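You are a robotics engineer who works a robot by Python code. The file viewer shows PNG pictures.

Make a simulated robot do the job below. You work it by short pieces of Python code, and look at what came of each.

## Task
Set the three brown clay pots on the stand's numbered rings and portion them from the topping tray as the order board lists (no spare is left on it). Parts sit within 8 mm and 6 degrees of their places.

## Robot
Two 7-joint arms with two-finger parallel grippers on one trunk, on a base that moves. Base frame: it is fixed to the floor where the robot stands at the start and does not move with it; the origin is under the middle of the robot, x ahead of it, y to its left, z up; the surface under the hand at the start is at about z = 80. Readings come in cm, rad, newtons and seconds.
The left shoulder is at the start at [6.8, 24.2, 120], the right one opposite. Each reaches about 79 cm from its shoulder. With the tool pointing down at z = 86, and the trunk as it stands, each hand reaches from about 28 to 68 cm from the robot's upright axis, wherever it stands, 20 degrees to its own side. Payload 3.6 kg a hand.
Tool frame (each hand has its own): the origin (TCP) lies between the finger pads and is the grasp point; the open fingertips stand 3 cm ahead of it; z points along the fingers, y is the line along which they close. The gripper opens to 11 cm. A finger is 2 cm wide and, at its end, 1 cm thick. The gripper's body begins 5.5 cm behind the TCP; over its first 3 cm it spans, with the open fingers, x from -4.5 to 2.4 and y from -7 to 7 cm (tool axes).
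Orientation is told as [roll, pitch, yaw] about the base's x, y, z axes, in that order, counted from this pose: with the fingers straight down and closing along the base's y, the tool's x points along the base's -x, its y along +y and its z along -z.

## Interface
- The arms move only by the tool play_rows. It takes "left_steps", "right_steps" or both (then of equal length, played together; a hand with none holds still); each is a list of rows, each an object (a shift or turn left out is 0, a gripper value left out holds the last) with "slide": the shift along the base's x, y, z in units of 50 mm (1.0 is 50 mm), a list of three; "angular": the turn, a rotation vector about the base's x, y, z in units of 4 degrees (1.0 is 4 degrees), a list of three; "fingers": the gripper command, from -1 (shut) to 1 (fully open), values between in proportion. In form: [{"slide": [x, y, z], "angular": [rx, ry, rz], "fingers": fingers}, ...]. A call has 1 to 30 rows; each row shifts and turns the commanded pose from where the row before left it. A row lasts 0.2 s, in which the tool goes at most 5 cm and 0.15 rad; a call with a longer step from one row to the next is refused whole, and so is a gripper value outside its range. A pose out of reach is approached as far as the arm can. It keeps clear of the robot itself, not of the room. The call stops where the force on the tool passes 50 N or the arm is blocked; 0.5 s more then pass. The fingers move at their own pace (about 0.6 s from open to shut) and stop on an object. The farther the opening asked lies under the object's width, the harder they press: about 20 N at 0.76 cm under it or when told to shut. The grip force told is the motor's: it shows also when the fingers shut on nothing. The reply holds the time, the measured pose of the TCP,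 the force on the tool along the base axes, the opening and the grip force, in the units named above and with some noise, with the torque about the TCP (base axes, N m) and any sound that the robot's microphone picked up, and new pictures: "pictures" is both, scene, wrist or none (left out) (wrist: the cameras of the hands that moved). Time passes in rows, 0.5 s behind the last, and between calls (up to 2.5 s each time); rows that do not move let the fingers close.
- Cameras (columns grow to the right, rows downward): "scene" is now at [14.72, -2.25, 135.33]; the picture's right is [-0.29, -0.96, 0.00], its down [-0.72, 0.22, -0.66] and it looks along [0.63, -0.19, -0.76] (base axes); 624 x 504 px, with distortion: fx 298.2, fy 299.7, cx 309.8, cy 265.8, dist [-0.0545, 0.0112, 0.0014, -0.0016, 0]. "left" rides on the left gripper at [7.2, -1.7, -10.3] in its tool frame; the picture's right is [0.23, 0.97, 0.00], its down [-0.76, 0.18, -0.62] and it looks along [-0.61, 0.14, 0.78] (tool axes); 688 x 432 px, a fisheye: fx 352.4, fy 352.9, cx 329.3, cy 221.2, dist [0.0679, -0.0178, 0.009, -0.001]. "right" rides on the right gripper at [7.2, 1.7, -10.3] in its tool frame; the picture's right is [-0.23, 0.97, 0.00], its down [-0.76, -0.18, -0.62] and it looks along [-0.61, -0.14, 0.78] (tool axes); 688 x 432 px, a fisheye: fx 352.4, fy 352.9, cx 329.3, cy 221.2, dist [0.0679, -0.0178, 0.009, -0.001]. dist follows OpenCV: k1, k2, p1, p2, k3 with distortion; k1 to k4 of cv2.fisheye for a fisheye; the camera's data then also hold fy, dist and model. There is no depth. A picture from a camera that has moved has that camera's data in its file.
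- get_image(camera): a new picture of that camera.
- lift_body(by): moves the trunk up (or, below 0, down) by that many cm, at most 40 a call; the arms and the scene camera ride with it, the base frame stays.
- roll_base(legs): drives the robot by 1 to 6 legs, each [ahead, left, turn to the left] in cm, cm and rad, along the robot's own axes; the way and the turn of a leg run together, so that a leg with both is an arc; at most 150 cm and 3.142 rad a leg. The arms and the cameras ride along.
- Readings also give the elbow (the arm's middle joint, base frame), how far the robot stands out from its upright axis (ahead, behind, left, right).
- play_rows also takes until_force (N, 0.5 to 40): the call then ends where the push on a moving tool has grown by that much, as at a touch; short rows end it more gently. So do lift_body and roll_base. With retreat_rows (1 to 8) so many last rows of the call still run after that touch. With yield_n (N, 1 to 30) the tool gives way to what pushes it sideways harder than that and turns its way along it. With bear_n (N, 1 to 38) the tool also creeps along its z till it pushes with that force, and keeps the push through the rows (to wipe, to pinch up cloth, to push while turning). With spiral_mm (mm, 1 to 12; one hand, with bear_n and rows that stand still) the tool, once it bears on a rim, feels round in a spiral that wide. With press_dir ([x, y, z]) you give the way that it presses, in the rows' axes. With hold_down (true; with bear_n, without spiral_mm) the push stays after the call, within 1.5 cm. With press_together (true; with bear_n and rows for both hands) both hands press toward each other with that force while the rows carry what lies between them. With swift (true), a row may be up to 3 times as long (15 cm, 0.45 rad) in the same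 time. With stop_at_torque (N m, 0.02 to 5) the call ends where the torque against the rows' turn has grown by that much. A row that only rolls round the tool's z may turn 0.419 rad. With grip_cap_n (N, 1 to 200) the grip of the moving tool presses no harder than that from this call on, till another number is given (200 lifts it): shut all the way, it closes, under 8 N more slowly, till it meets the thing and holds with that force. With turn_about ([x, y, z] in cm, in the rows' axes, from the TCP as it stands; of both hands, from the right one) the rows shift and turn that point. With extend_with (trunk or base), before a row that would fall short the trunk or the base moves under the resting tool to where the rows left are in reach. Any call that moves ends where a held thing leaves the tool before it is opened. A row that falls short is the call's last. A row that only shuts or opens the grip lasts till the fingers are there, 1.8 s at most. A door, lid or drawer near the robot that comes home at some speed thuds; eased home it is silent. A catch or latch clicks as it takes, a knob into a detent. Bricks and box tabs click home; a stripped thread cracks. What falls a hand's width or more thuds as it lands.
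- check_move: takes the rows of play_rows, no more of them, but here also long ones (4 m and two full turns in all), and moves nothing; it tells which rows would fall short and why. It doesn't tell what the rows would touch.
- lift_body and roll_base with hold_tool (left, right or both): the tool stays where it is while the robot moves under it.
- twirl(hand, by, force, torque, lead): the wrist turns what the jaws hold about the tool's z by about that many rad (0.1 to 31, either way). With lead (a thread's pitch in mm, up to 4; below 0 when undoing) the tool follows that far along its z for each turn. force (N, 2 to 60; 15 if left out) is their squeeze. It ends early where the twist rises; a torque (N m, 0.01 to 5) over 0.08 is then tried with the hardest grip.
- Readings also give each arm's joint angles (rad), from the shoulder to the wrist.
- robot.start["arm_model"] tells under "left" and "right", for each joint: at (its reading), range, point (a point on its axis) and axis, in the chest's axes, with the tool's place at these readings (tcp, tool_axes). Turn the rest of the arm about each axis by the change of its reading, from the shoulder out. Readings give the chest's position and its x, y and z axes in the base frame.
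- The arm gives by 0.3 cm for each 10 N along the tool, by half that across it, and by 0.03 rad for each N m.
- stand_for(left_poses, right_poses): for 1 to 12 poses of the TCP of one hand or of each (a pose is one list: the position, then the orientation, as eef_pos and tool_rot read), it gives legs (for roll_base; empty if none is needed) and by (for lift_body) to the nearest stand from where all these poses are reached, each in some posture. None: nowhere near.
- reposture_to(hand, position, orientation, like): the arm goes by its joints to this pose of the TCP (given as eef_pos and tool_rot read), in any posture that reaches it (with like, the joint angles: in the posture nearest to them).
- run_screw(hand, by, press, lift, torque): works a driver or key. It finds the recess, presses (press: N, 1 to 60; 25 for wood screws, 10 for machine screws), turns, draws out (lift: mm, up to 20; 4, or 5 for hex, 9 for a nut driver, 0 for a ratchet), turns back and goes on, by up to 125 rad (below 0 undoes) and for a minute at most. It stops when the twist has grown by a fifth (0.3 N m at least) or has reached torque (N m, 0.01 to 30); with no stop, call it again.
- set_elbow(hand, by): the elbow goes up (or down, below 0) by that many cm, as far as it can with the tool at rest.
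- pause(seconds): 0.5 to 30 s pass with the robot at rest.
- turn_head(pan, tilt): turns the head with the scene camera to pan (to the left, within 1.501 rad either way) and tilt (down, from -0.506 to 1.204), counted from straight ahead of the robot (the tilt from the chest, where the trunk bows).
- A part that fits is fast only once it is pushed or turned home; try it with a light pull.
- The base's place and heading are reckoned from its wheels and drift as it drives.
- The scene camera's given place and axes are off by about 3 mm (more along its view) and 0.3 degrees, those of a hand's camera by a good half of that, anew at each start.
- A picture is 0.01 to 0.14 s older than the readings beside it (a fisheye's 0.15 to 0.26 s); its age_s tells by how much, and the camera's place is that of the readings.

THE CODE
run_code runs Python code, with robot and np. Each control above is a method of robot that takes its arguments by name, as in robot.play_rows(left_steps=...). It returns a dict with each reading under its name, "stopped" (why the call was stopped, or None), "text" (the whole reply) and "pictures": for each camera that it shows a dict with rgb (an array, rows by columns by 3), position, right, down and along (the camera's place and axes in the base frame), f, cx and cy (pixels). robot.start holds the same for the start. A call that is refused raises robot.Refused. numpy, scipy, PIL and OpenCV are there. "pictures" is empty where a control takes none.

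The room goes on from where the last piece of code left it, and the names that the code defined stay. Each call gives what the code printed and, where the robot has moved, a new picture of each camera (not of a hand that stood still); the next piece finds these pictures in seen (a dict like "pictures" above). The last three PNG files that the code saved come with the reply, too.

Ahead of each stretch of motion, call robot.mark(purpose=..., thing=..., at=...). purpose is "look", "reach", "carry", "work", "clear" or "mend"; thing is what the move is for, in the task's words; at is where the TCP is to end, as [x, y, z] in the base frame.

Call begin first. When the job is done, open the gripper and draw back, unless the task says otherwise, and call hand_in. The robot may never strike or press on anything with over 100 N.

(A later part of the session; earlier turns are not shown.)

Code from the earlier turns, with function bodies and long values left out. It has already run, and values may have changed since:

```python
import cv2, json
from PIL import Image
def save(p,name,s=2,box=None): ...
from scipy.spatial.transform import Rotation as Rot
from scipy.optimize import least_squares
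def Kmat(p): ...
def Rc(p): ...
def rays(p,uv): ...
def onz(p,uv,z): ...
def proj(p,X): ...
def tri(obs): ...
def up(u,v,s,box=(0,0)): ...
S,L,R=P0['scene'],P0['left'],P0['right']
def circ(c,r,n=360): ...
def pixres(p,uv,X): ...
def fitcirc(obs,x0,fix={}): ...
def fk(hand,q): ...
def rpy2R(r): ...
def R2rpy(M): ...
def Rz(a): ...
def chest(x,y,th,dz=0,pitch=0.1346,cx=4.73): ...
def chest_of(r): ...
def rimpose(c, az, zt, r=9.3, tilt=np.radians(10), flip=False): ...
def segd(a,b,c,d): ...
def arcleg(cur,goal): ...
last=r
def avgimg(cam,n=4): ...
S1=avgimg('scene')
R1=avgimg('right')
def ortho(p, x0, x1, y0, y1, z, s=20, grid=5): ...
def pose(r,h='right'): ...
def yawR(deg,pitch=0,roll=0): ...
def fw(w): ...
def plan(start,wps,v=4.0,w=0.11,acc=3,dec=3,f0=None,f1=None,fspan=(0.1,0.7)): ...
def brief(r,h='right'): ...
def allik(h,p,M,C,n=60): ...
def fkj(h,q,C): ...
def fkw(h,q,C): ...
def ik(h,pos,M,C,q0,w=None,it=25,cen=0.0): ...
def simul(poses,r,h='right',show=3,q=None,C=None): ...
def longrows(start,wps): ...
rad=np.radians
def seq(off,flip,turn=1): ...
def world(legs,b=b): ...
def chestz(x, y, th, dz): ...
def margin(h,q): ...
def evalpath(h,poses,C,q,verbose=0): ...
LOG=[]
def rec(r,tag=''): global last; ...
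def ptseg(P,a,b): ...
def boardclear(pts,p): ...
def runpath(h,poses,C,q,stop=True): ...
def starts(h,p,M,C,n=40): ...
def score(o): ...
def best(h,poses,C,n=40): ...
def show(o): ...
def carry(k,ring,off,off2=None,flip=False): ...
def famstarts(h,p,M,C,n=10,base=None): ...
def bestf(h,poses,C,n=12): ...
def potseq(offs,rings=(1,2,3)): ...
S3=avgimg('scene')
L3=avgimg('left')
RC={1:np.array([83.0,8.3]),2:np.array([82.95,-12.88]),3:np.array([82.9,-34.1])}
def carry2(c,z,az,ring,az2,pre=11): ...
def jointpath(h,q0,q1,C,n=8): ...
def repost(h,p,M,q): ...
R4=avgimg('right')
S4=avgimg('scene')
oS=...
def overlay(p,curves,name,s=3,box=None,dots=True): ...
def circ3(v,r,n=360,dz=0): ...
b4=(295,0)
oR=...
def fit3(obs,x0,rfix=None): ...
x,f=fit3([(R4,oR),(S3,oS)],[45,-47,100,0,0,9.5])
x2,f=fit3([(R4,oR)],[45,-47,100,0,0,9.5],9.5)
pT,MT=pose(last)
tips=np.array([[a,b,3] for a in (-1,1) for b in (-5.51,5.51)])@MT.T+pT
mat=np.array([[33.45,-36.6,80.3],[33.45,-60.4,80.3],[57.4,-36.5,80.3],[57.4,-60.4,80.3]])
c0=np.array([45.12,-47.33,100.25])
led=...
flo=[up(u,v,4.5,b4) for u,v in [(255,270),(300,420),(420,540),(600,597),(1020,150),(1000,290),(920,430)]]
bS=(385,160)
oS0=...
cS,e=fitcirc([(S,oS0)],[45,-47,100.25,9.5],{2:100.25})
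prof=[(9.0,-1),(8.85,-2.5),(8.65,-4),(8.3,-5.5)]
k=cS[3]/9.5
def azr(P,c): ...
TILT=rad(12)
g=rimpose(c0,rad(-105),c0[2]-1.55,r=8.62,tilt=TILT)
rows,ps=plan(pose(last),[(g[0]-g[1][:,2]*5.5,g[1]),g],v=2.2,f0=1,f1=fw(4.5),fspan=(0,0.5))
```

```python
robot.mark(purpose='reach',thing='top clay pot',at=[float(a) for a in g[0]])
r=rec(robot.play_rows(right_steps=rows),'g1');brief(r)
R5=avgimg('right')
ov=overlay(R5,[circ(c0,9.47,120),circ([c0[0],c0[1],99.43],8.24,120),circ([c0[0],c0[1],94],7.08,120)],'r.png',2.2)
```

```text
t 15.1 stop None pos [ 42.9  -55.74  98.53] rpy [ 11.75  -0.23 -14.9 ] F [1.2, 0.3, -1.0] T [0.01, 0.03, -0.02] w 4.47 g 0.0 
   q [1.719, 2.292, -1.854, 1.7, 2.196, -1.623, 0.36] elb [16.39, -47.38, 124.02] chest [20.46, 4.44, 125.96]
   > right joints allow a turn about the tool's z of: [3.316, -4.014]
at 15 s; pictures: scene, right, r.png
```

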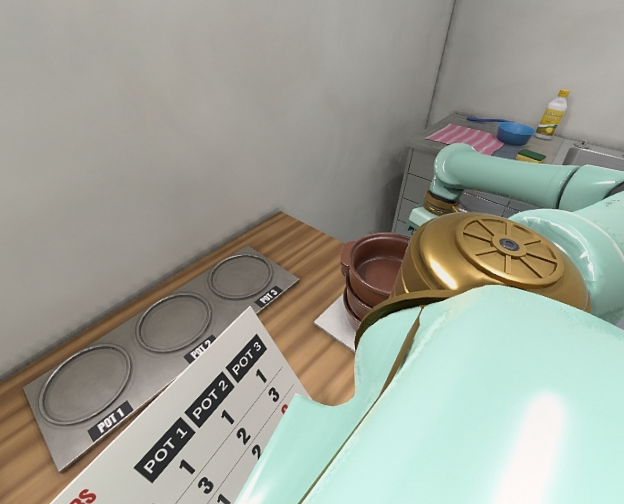

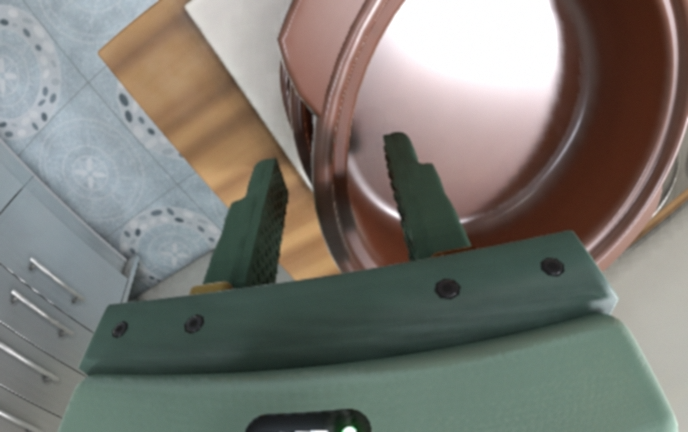

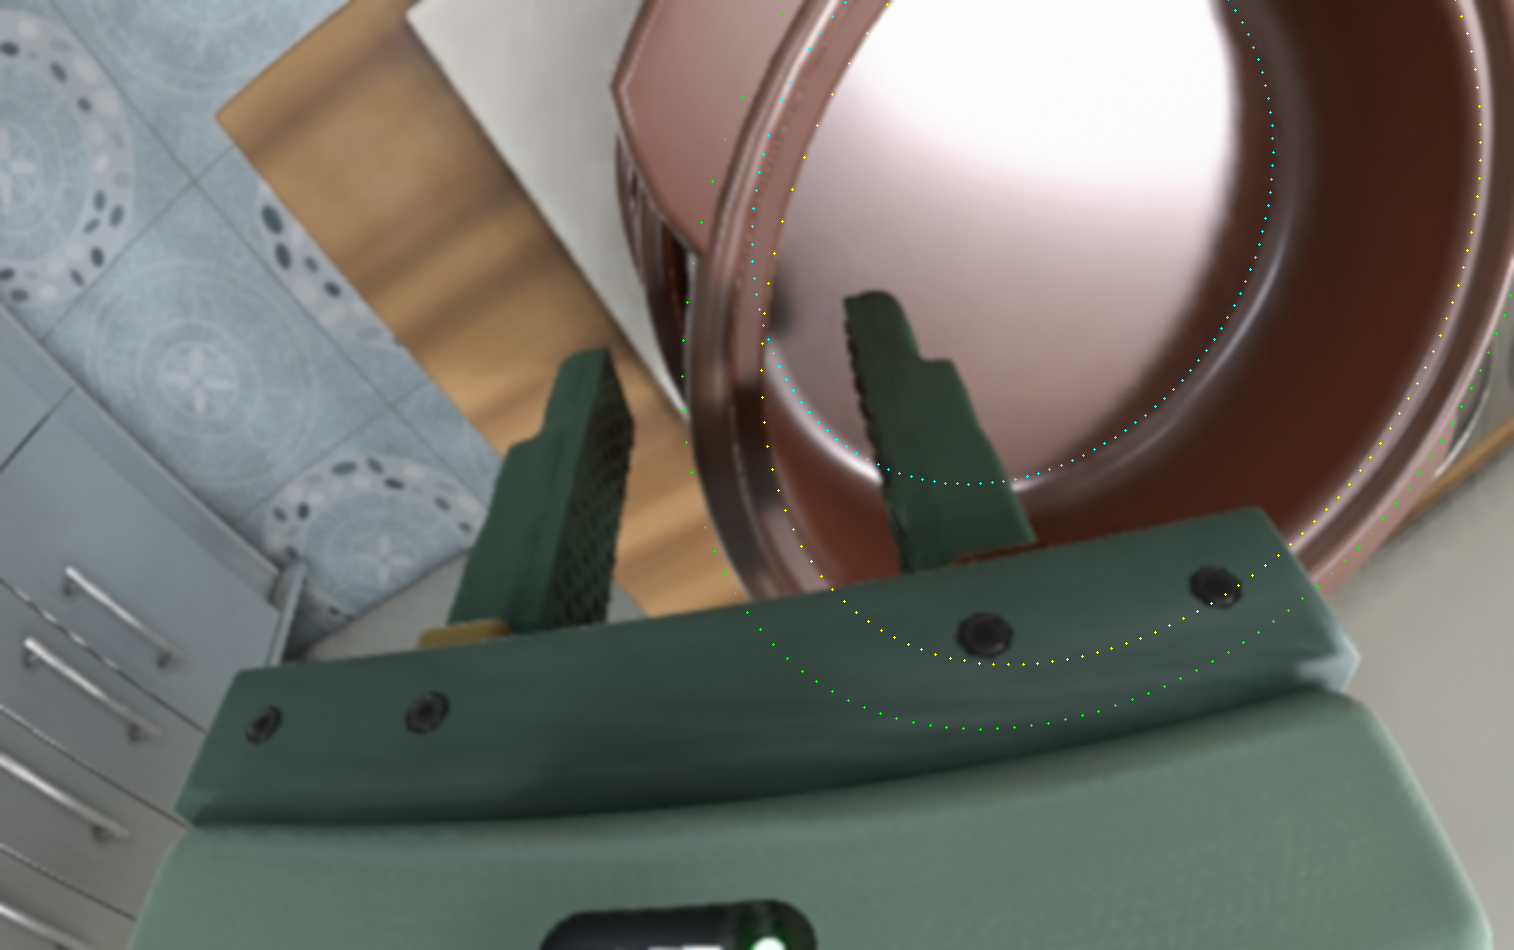

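```python
Z={'slide':[0,0,0]}
r=rec(robot.play_rows(right_steps=[{'fingers':-1}]),'close1');brief(r)
R6=avgimg('right',2)
if 0.5<r['right_width']<1.8:
    p,M=pose(r);robot.mark(purpose='carry',thing='top clay pot',at=[float(a) for a in p+[0,0,3.5]])
    rows,ps=plan((p,M),[(p+[0,0,3.5],None)],v=1.0,acc=2,dec=2)
    r=rec(robot.play_rows(right_steps=rows),'lift1');brief(r)
    R7=avgimg('right');S7=avgimg('scene')
    Image.fromarray(np.vstack([cv2.resize(a['rgb'][:300,230:],None,fx=2.4,fy=2.4,interpolation=cv2.INTER_CUBIC) for a in (R6,R7)])).save('r.png')
    save(S7,'s.png',6,(300,170,480,360))
```

```text
t 15.9 stop None pos [ 42.8  -55.45  98.4 ] rpy [ 11.29  -0.29 -14.21] F [-2.0, 3.6, 0.6] T [-0.4, -0.15, 0.3] w 0.57 g 20.2 
   q [1.721, 2.297, -1.855, 1.714, 2.18, -1.616, 0.358] elb [16.31, -47.44, 124.03] chest [20.42, 4.48, 125.96]
   > right joints allow a turn about the tool's z of: [3.316, -4.014]
t 17.8 stop None pos [ 42.86 -55.71 101.92] rpy [ 11.57   0.23 -14.84] F [0.2, -0.6, -8.3] T [-0.71, 0.19, 0.03] w 0.59 g 19.5 
   q [1.665, 2.3, -1.745, 1.724, 2.265, -1.71, 0.419] elb [15.84, -47.27, 125.51] chest [20.28, 4.35, 126.35]
   > right joints allow a turn about the tool's z of: [3.316, -4.014]
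at 18 s; pictures: scene, right, r.png, s.png
```

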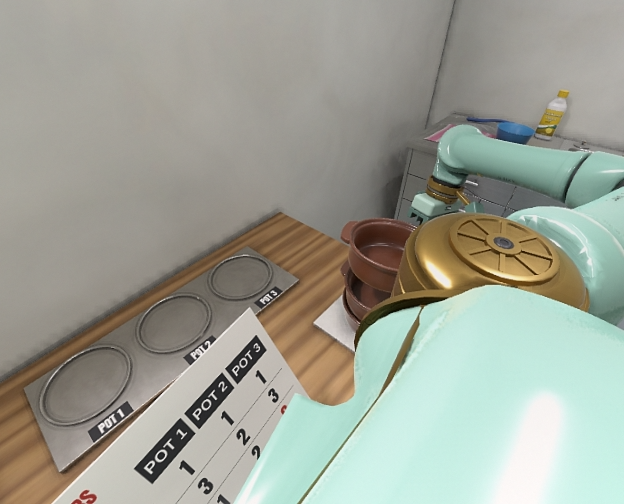

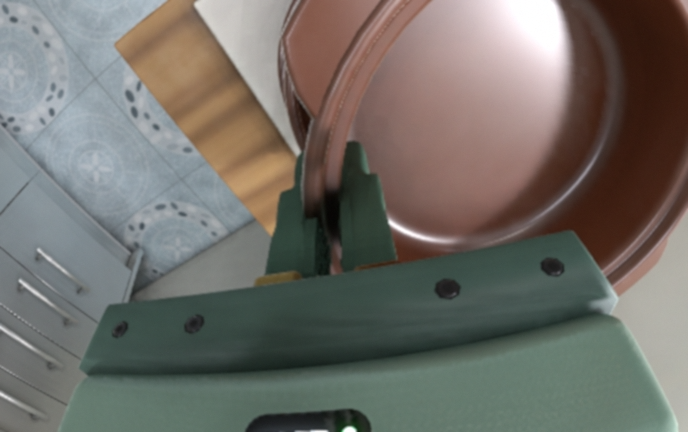

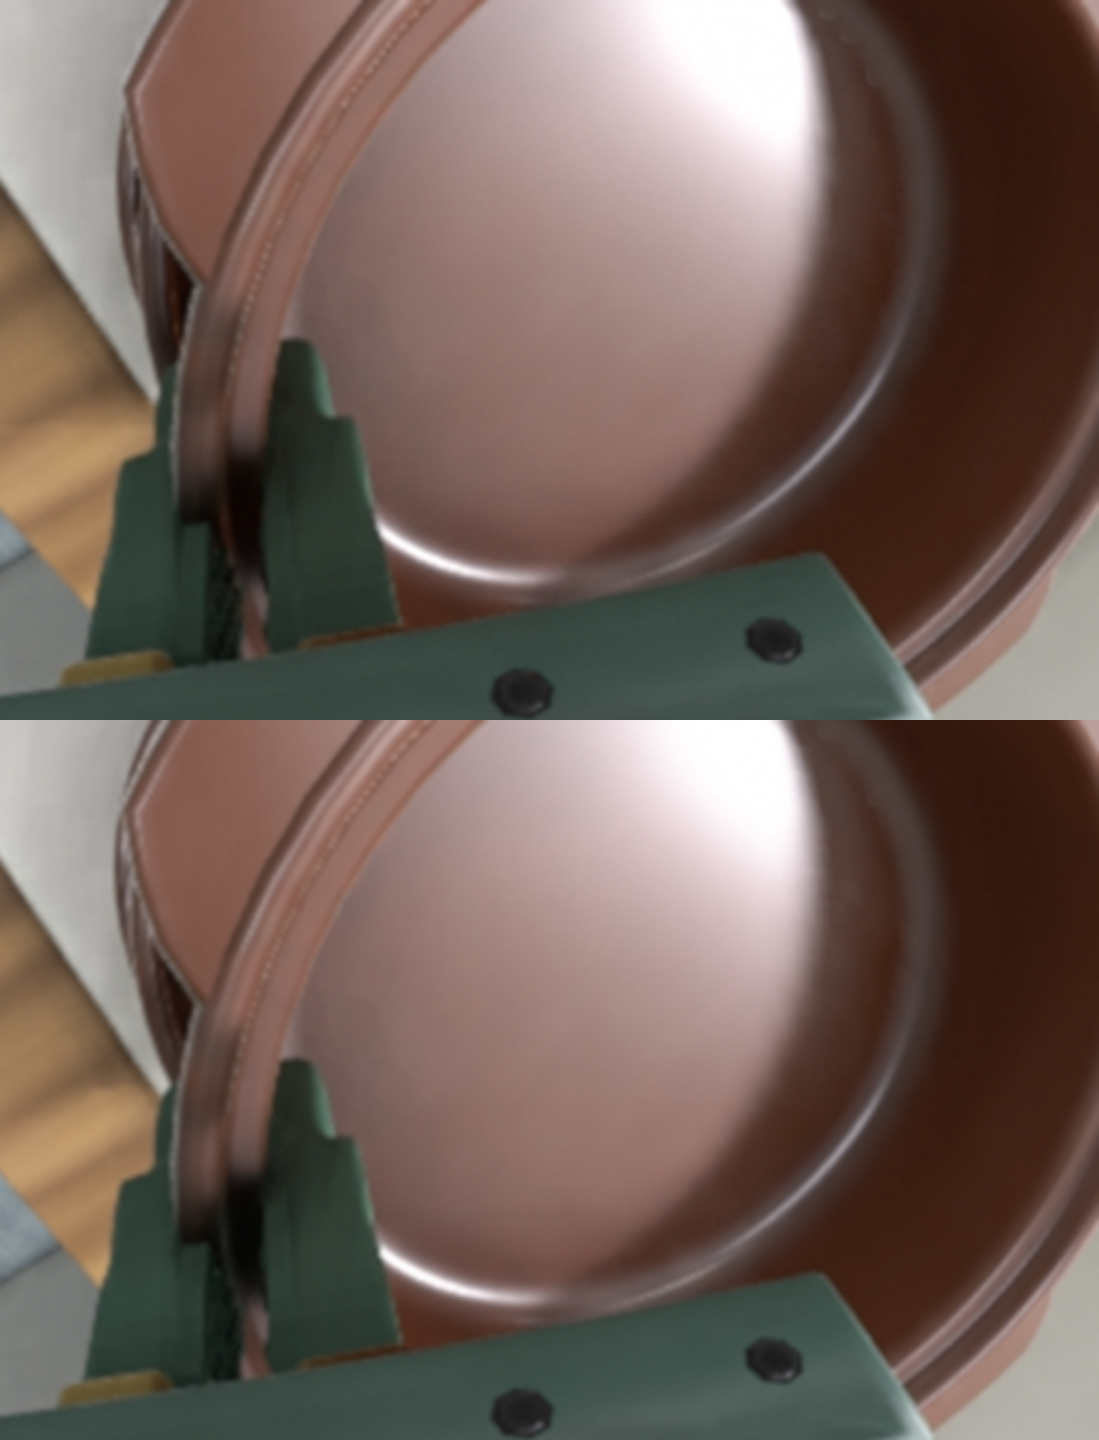

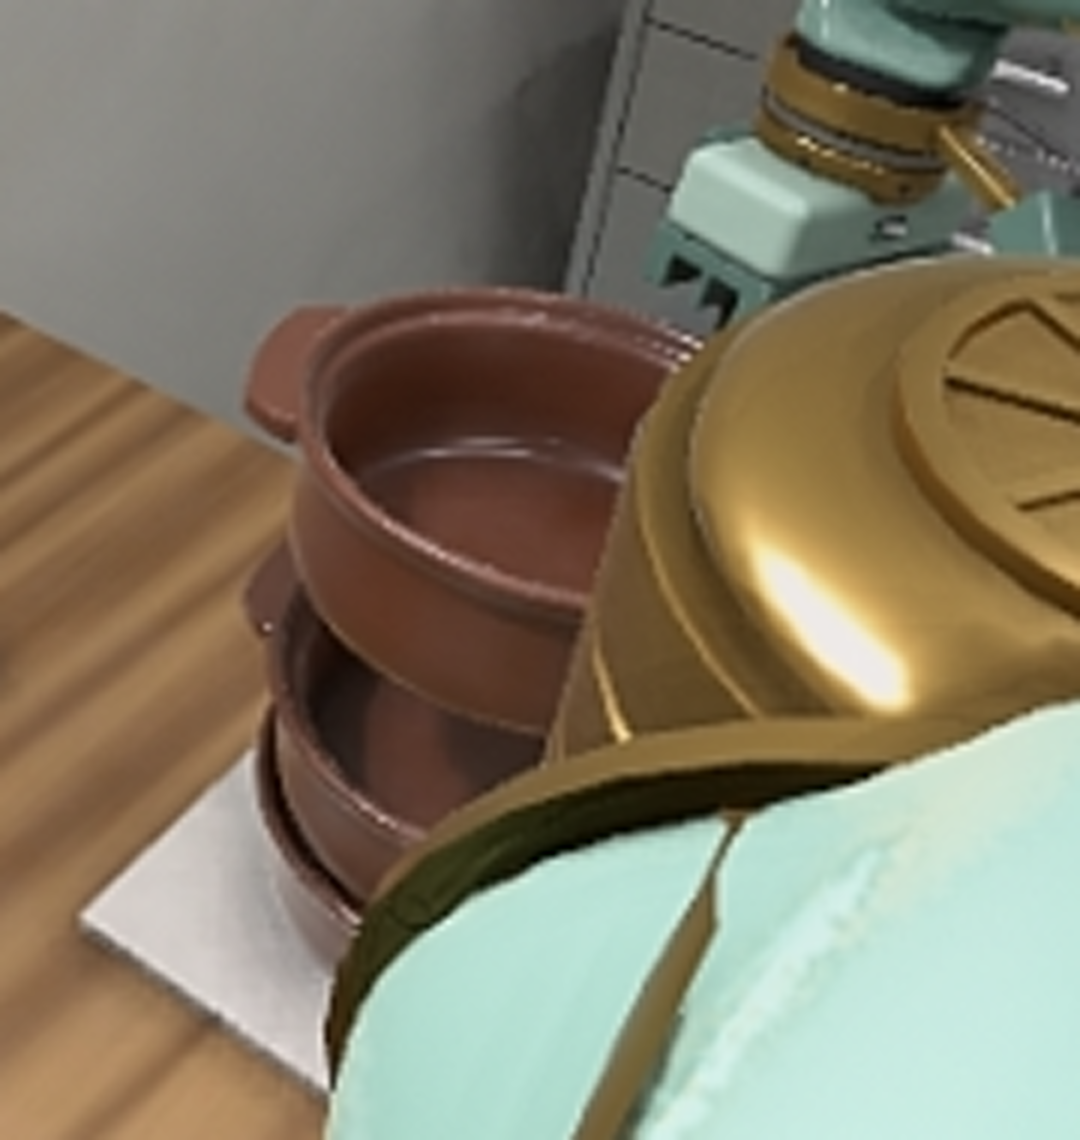

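```python
save(R5,'r5.png',3.5,(260,0,688,310));save(R7,'r7.png',3.5,(260,0,688,310));save(S7,'s.png',12,(330,205,430,305))
```

```text
at 18 s; pictures: r5.png, r7.png, s.png
```

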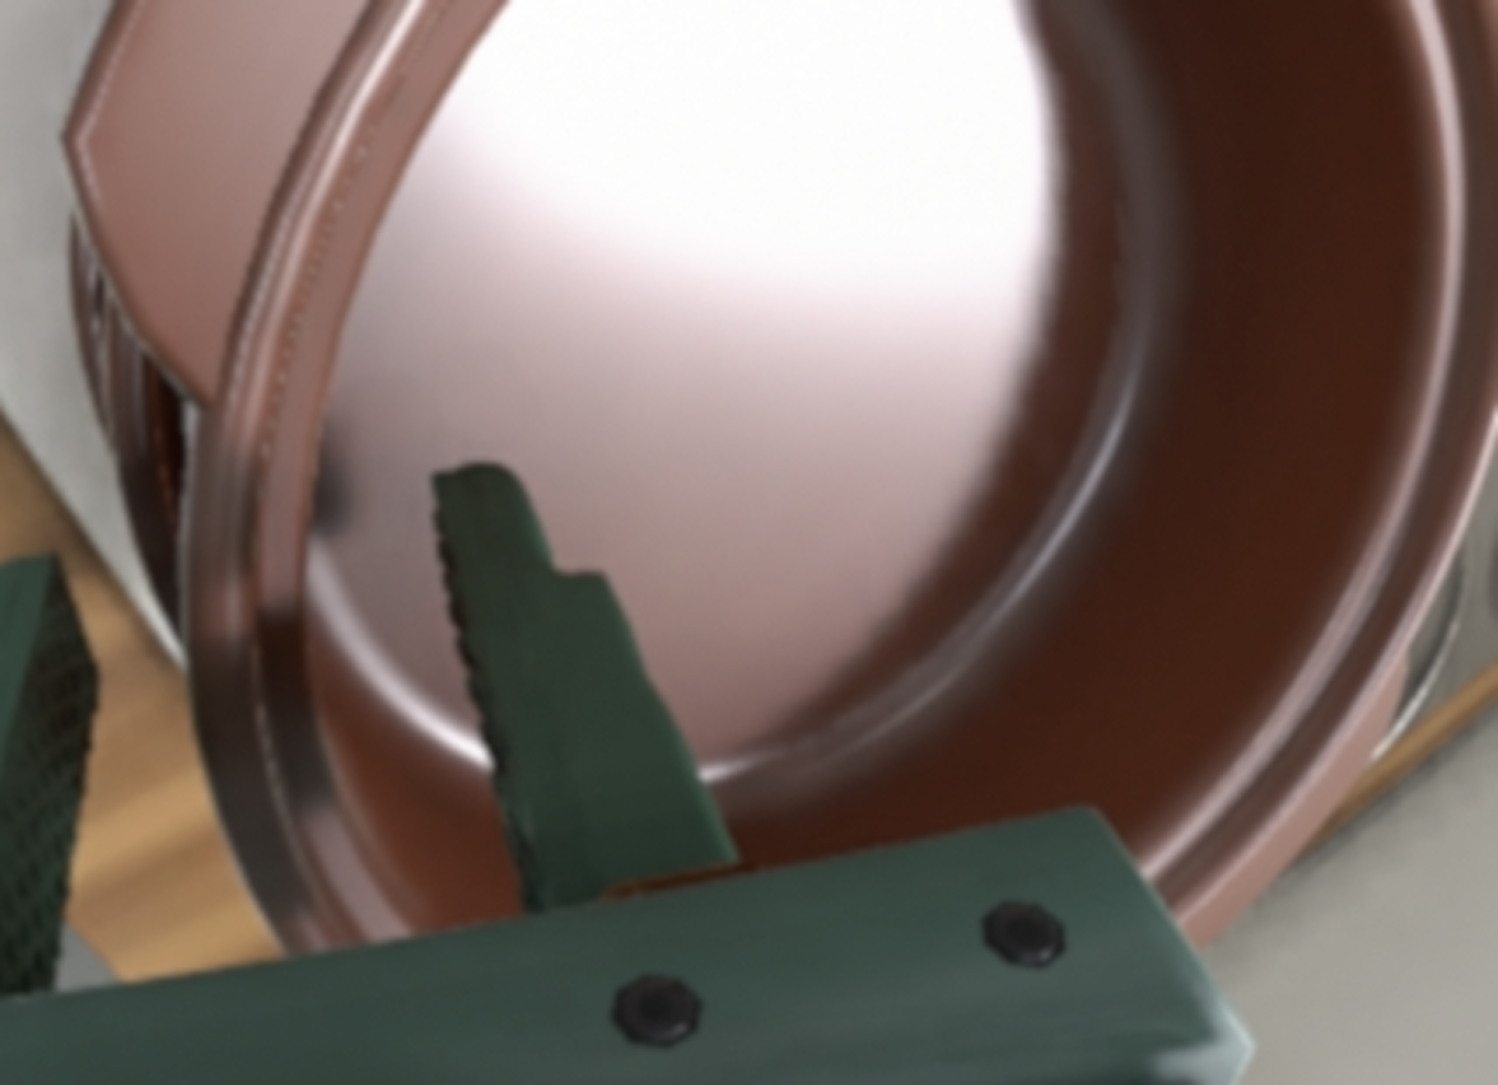

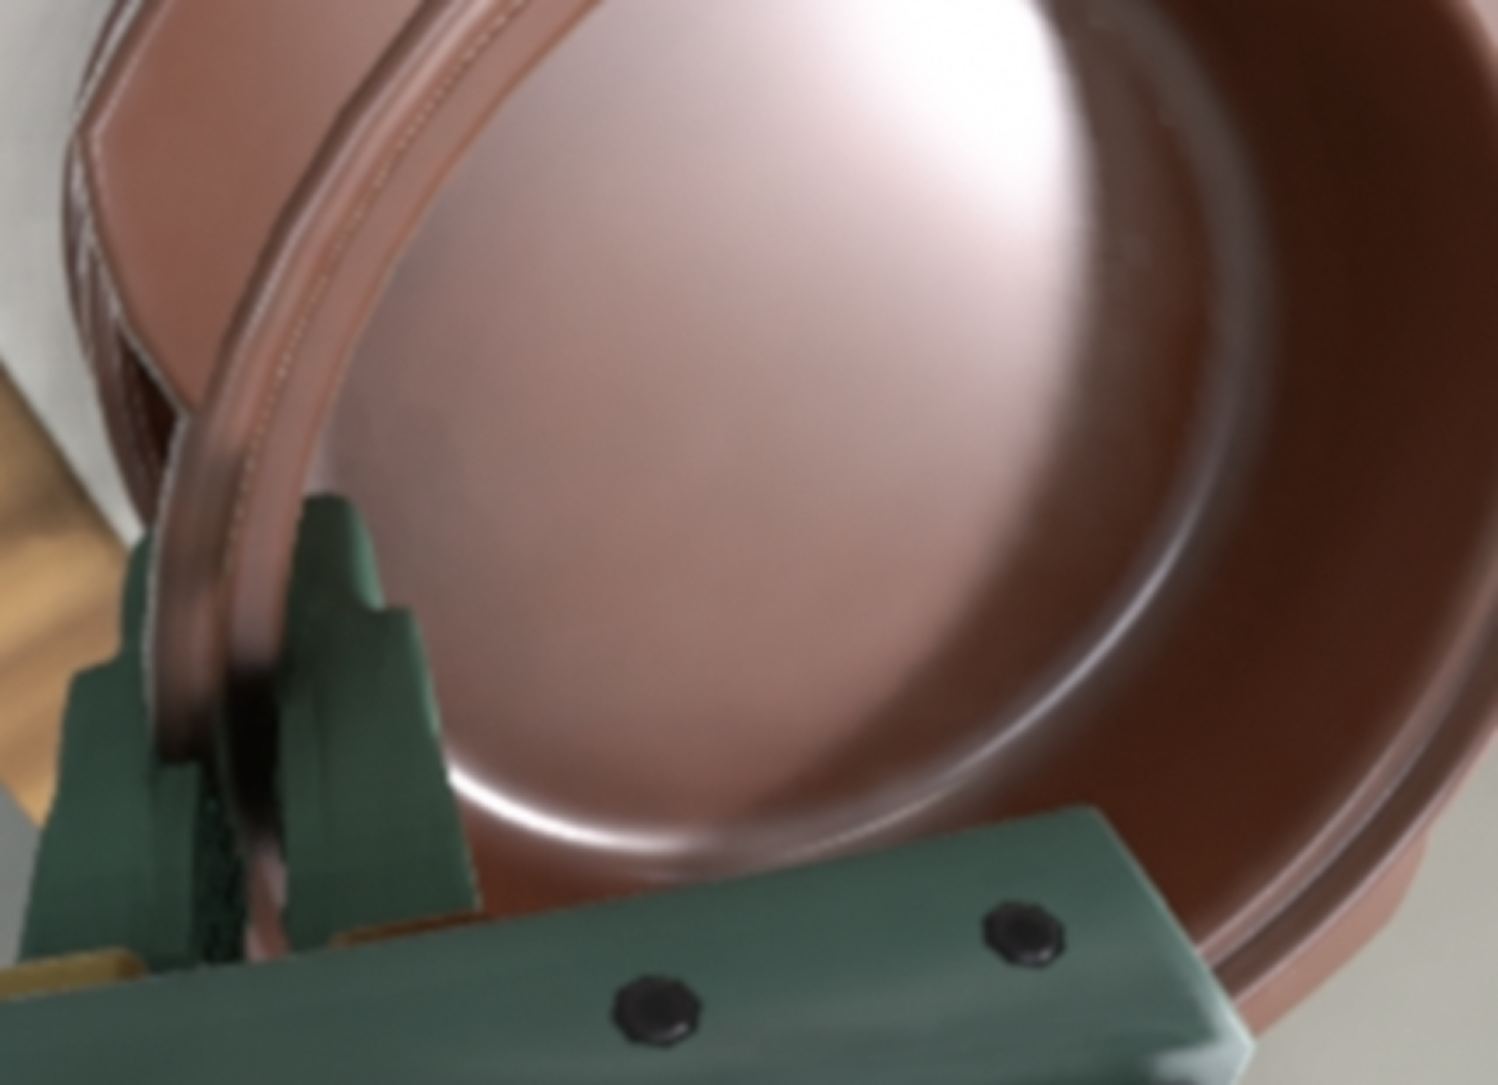

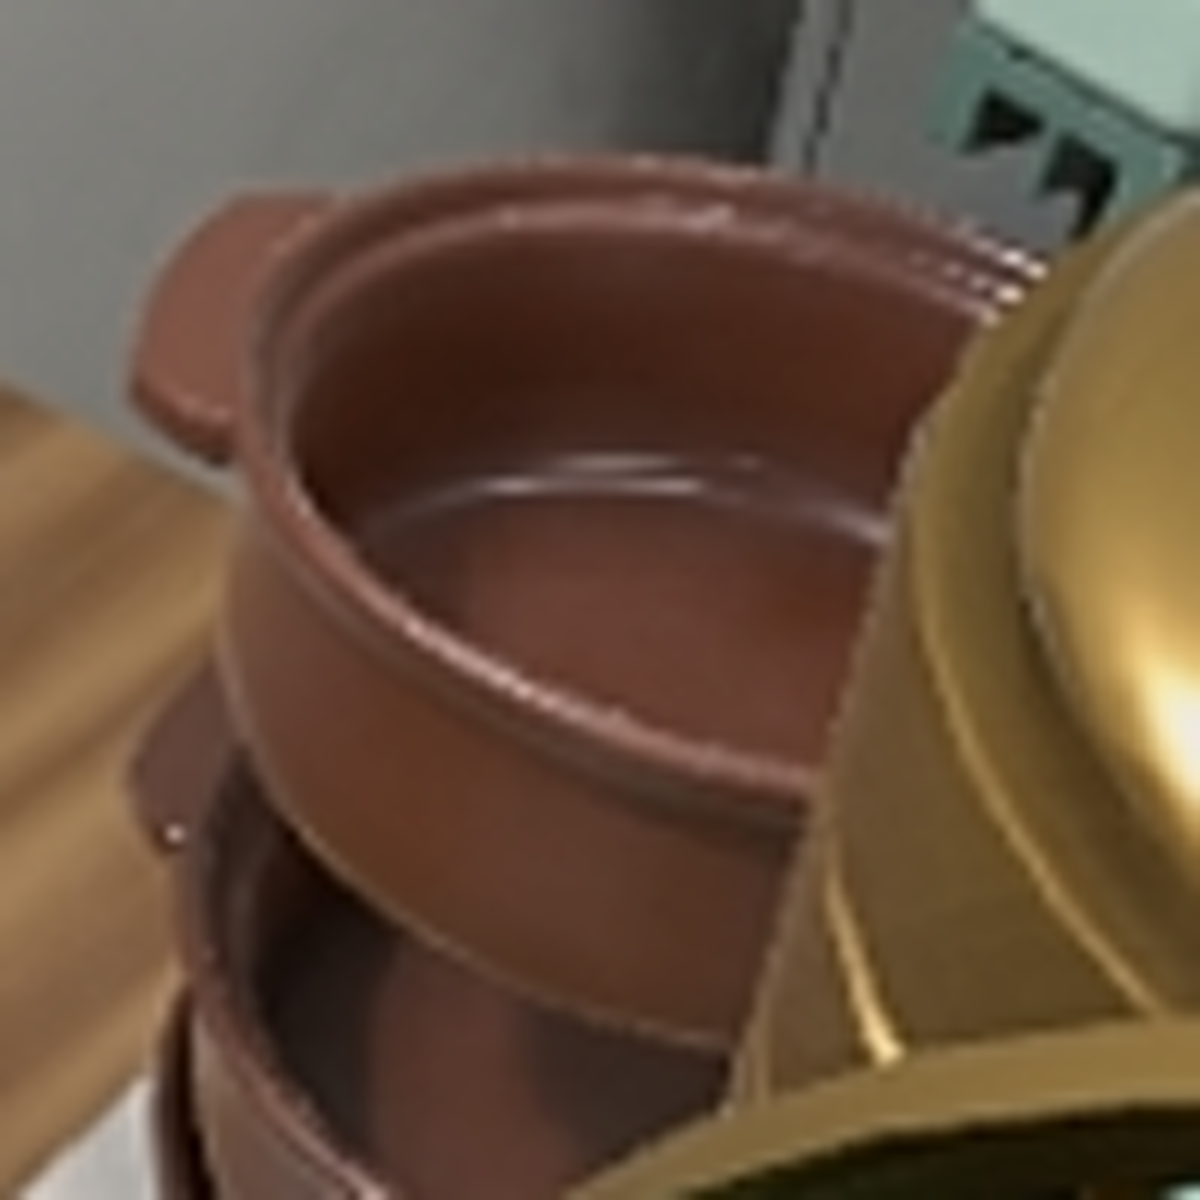

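```python
def U(l,s,b): return [up(u,v,s,b) for u,v in l]
bR=(260,0)
A200=np.linspace(0,2*np.pi,200,endpoint=False)
def potR(v): return Rot.from_rotvec([v[3],v[4],0]).as_matrix()@Rz(v[5])
def potcirc(v,r,dz,A=A200): return np.array(v[:3])+np.c_[r*np.cos(A),r*np.sin(A),np.full(len(A),dz)]@potR(v).T
def potres(v,m,obs):
    out=[]
    for p,d,w in obs:
        if 'lip' in d: out+=list(w*np.array(pixres(p,d['lip'],potcirc(v,m[0],0))))
        if 'led' in d: out+=list(w*np.array(pixres(p,d['led'],potcirc(v,m[1],m[2]))))
        for (e,sg),uv in d.get('cor',{}).items(): out+=list(w*(proj(p,potcirc(v,m[3],m[5],np.array([e*np.pi+sg*m[4]])))[0]-uv))
        for (e,sg),uv in d.get('jun',{}).items(): out+=list(w*(proj(p,potcirc(v,m[0],0,np.array([e*np.pi+sg*m[6]])))[0]-uv))
    return out
oR4=dict(lip=oR,led=led,jun={(1,1):up(160,92,4.5,b4),(0,1):up(1330,445,4.5,b4)},cor={(0,1):up(1328,545,4.5,b4)})
oR5=dict(lip=U([(186,430),(180,550),(186,690),(215,820),(275,945),(1495,440),(1460,545),(1410,645)],3.5,bR),
 led=U([(505,2),(440,90),(380,200),(340,320),(315,450),(305,580),(315,700),(1408,10),(1438,130),(1443,250),(1428,400),(1385,530),(1300,680),(1200,800)],3.5,bR),
 cor={(1,1):up(62,138,3.5,bR)},jun={(1,1):up(190,400,3.5,bR),(0,1):up(1407,652,3.5,bR)})
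oS3=dict(lip=oS,cor={(0,1):up(282,345,8,(305,220)),(0,-1):up(335,182,8,(305,220))})
oR7=dict(lip=U([(172,430),(150,540),(143,660),(1495,735),(1430,828)],3.5,bR),
 led=U([(600,2),(510,95),(430,205),(365,320),(320,440),(295,550),(1445,5),(1490,575),(1430,690),(1340,810),(1240,905)],3.5,bR),
 cor={(1,1):up(78,135,3.5,bR),(0,1):up(1400,905,3.5,bR)},jun={(1,1):up(178,412,3.5,bR),(0,1):up(1428,832,3.5,bR)})
bs=(330,205)
oS7=dict(lip=U([(335,205),(430,170),(540,153),(660,155),(780,178),(900,210),(1020,255),(240,460),(290,560),(400,665),(520,735),(660,790),(790,815)],12,bs),cor={(0,1):up(133,372,12,bs),(0,-1):up(238,195,12,bs)})
m0=[9.47,8.24,-.85,11,rad(18),0,rad(26)]
def f(x): return potres(x[:6],x[12:],[(R4,oR4,1),(R5,oR5,1),(S3,oS3,.7)])+potres(x[6:12],x[12:],[(R7,oR7,1),(S7,oS7,.7)])
s=least_squares(f,np.r_[c0,0,0,rad(24.5),c0+[0,0,4],0.1,0,rad(20),m0]);PM=s.x[12:]
def pv(v): return (v[:3],np.degrees(v[3:6]))
print(pv(s.x[:6]),pv(s.x[6:12]),PM,np.degrees(PM[[4,6]]),np.std(s.fun));print(np.round(s.fun,1))
vh=s.x[6:12]
s2=least_squares(lambda v:potres(v,PM,[(R7,oR7,1)]),vh);print('wrist only',pv(s2.x),np.std(s2.fun))
s3=least_squares(lambda v:potres(v,PM,[(R5,oR5,1)]),s.x[:6]);print('R5 only',pv(s3.x),np.std(s3.fun))
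```

```text
(array([ 45.15, -47.27, 100.11]), array([ 0.11, -0.48, 22.33])) (array([ 45.72, -48.03, 104.64]), array([ 5.67, -1.46, 16.94])) [ 9.51  8.26 -0.79 10.85  0.33 -0.11  0.49] [19.15 28.15] 1.1302218014984409
[ 1.  -0.2  0.1 -0.3  0.5  1.   0.7 -0.2 -1.  -1.2  1.2  0.6  0.1  0.4  0.8  1.2  0.5 -0.1 -1.2 -1.6  0.3  2.1  2.5  2.1 -0.1 -1.  -1.1 -1.4 -0.3
 -1.   0.9  2.1 -0.9 -0.9 -1.1  0.5 -1.1 -1.3 -1.6 -2.2 -1.3 -0.5 -0.9 -0.7  0.9  1.9  0.7 -0.6 -0.8 -0.9  0.6  0.6  0.2  1.5  1.1 -0.5 -2.   0.1
  1.1  0.9 -1.1  1.4 -1.2  0.4  1.3  1.4  1.7  2.4 -1.9 -0.5  0.   0.2 -0.1 -0.9  0.5 -0.   0.6  1.2  0.6 -0.7 -0.3 -0.4 -0.3  0.  -0.1  0.2 -0.5
 -1.3 -1.5  2.4  1.1 -0.7 -2.8 -0.8  0.6 -2.5  2.6  1.  -0.2  1.7 -2.   0.7  0.9  1.1  1.1  0.8  0.8  0.9 -1.2 -0.7 -0.3 -0.3 -0.3 -0.7 -0.4  1.4
  0.9  0.6]
wrist only (array([ 45.75, -48.02, 104.56]), array([ 6.45, -1.25, 17.06])) 1.298749229324819
R5 only (array([ 45.17, -47.25, 100.02]), array([ 0.78, -0.09, 22.37])) 0.9676453599584796
at 18 s; pictures: none, as the robot has not moved
```

```python
def hold_from(v,r,h='right'):
    p,M=pose(r,h);Rp=potR(v);return Rp.T@(p-np.array(v[:3])),Rp.T@M
def toolfor(c,yaw,H): Rp=Rz(rad(yaw));return np.array(c,float)+Rp@H[0],Rp@H[1]
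def potof(r,H):
    p,M=pose(r);Rp=M@H[1].T;c=p-Rp@H[0];yaw=np.arctan2(Rp[1,0],Rp[0,0]);return np.r_[c,Rot.from_matrix(Rp@Rz(-yaw)).as_rotvec()[:2],yaw]
vh=(vh+s2.x)/2;H=hold_from(vh,last);print(H[0],np.degrees(R2rpy(H[1])))
wp=[toolfor((62,-45,104),12,H),toolfor((76,-29,100),6,H),toolfor((82,-6,95),1,H),toolfor((*RC[1],91),0,H)]
rows,ps=plan(pose(last),wp,v=3.4,acc=4,dec=5);print(len(rows))
q=simul(ps+[toolfor((*RC[1],87.5),0,H)],last);print(robot.check_move(right_steps=rows)['text'])
```

```text
[-5.11 -6.72 -1.79] [  5.37  -0.01 -31.85]
27
0 [ 42.86 -55.71 101.92] e 0.0 [ 1.67  2.3  -1.75  1.73  2.26 -1.71  0.42] elb [ 15.99 -47.62 125.5 ] clr 32.7 dq 0
3 [ 47.79 -55.39 102.1 ] e 0.0 [ 1.66  2.16 -1.74  1.68  2.24 -1.68  0.52] elb [ 20.05 -48.98 125.69] clr 32.7 dq 0.07
6 [ 57.37 -53.03 102.21] e 0.0 [ 1.63  1.89 -1.71  1.57  2.17 -1.64  0.75] elb [ 28.61 -50.   125.97] clr 32.7 dq 0.09
9 [ 65.11 -47.24 101.09] e 0.0 [ 1.61  1.64 -1.72  1.51  2.14 -1.58  0.95] elb [ 36.04 -48.95 125.68] clr 32.3 dq 0.09
12 [ 70.33 -39.14  98.93] e 0.0 [ 1.58  1.43 -1.75  1.5   2.08 -1.49  1.16] elb [ 42.16 -46.59 125.07] clr 27.5 dq 0.07
15 [ 73.68 -30.08  96.89] e 0.0 [ 1.56  1.22 -1.77  1.5   2.01 -1.42  1.39] elb [ 47.6  -43.02 124.24] clr 23.5 dq 0.08
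18 [ 75.91 -20.64  94.97] e 0.0 [ 1.54  0.99 -1.79  1.45  1.96 -1.37  1.6 ] elb [ 52.56 -37.88 123.19] clr 19.9 dq 0.08
21 [ 77.16 -11.09  92.78] e 0.0 [ 1.51  0.74 -1.81  1.34  1.93 -1.33  1.76] elb [ 56.39 -31.12 121.75] clr 16.6 dq 0.09
24 [77.8  -2.21 90.34] e 0.0 [ 1.46  0.48 -1.81  1.13  1.92 -1.3   1.83] elb [ 58.3  -23.29 119.76] clr 14.2 dq 0.09
27 [77.89  1.58 89.21] e 0.0 [ 1.43  0.35 -1.8   1.    1.93 -1.3   1.84] elb [ 58.4  -19.48 118.72] clr 13.0 dq 0.06
28 [77.89  1.58 85.71] e 0.0 [ 1.36  0.3  -1.8   0.89  1.9  -1.24  1.76] elb [ 57.79 -18.08 116.54] clr 10.9 dq 0.11
every row is in reach
at 18 s; pictures: scene
```

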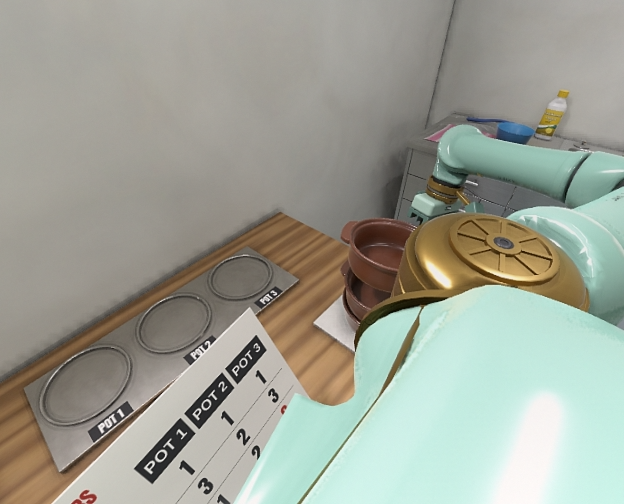

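```python
X,e=tri([(S1,up(912,391,5,(80,240))),(R1,up(124,155,4,(0,60))),(S3,(250.5,307.5))]);print(X,e)
X2,e=tri([(R1,(478,217.5)),(L3,(61,66)),(S,up(88,686,2.5))]);print(X2,e)
if abs(X[2]-106.3)<2:
    BT=np.array([X2,X])
    robot.mark(purpose='carry',thing='top clay pot',at=[float(a) for a in wp[-1][0]])
    r=rec(robot.play_rows(right_steps=rows),'carry1');brief(r)
    R8=avgimg('right');S8=avgimg('scene');v=potof(r,H);print(pv(v))
    rings=np.vstack([circ([*RC[i],81.35],8.75,90) for i in RC])
    overlay(S8,[potcirc(v,PM[0],0),rings],'s.png',6,(10,270,230,480));overlay(R8,[potcirc(v,PM[0],0),potcirc(v,PM[1],PM[2]),rings],'r.png',2.2)
```

```text
[ 53.76 -17.67 106.03] [array([-0.3,  0.6]), array([-0.4,  2.4]), array([1.1, 0.2])]
[ 47.8   24.44 106.54] [array([3.3, 2.6]), array([ 2.3, -2.9]), array([ 4. , -1.6])]
t 23.8 stop None pos [77.88  1.6  89.34] rpy [  5.44   0.06 -31.63] F [-0.6, -0.8, -8.4] T [-0.57, 0.39, 0.03] w 0.59 g 20.4 
   q [1.421, 0.361, -1.785, 1.014, 1.911, -1.304, 1.84] elb [58.44, -19.6, 118.79] chest [20.37, 4.42, 126.68]
   > right joints allow a turn about the tool's z of: [1.222, -4.887]
(array([82.97,  8.34, 91.14]), array([0.1 , 0.02, 0.22]))
at 24 s; pictures: scene, right, s.png, r.png
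```

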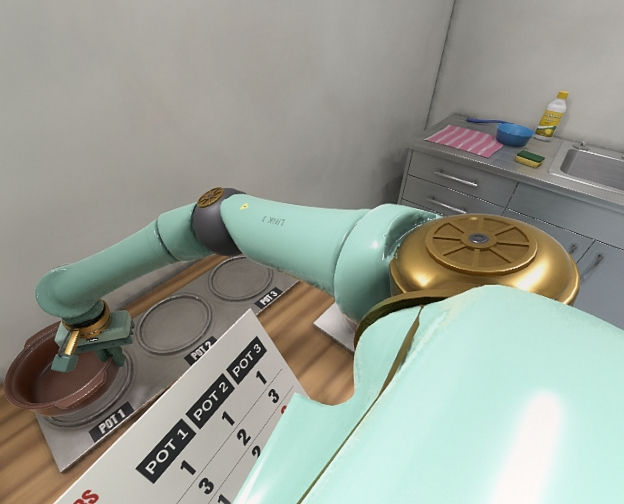

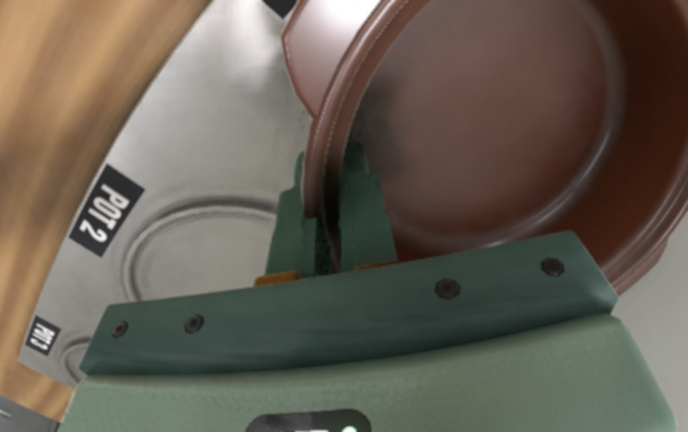

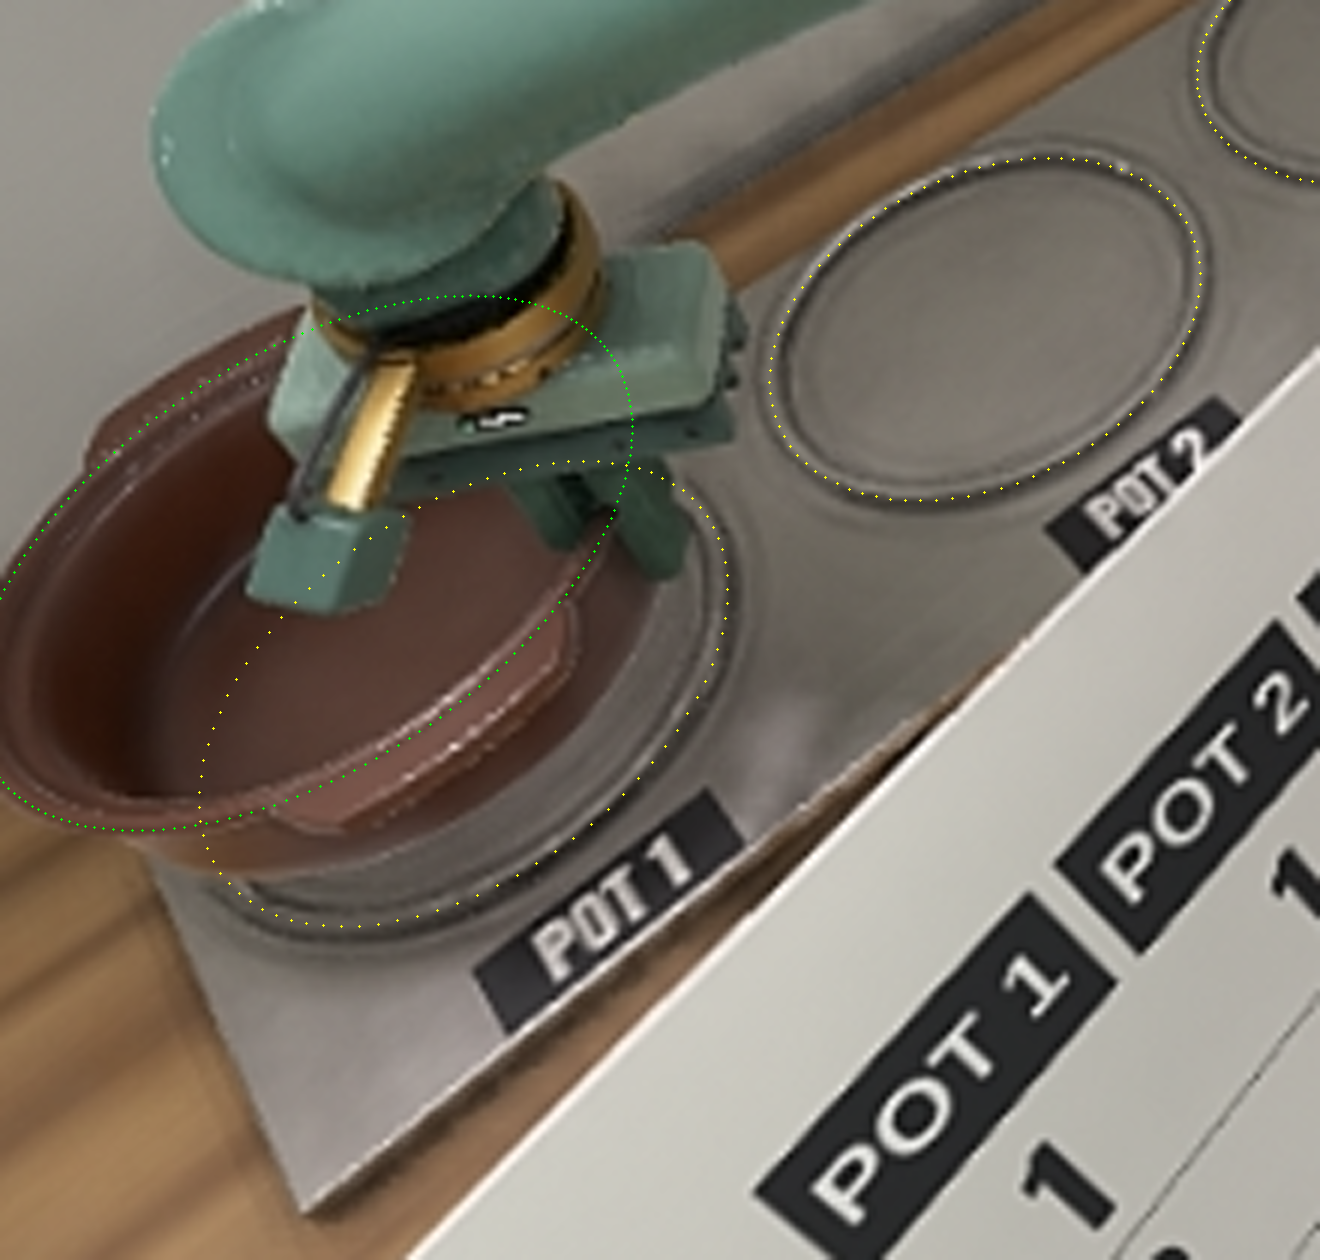

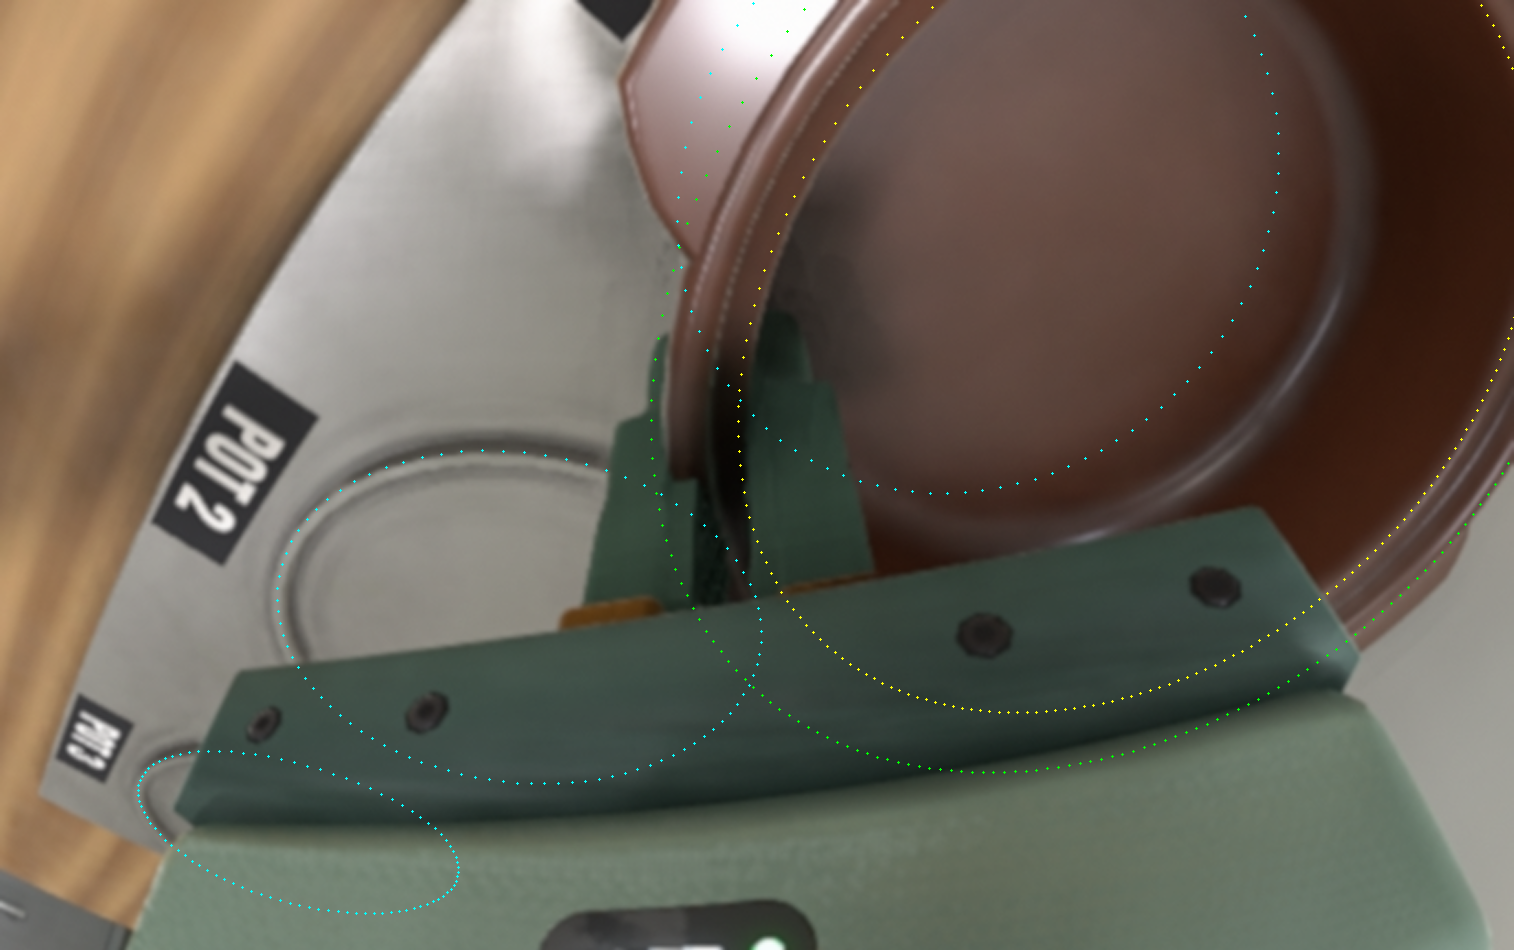

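```python
def now(cam='right'):
    r=robot.get_image(camera=cam);return r
rr=now();print([k for k in rr.keys()])
def camtool(pic,r,h='right'):
    p,M=pose(r,h);return M.T@(pic['position']-p),np.degrees(Rot.from_matrix(M.T@Rc(pic)).as_rotvec())
if 'right_eef_pos' in rr:
    for i in range(3):
        rr=now();brief(rr);print(camtool(rr['pictures']['right'],rr))
print(camtool(R7,[l for t,l in LOG if t=='lift1'][0]),camtool(R8,last))
save(R8,'r.png',3.5,(260,0,688,310));save(R8,'r2.png',4,(0,130,300,390))
```

```text
['stopped', 'text', 'taken', 'pictures']
(array([  7.16,   1.54, -10.29]), array([-27.43, -34.44,  98.66])) (array([  7.16,   1.66, -10.27]), array([-27.49, -34.41,  98.88]))
at 24 s; pictures: r.png, r2.png
```

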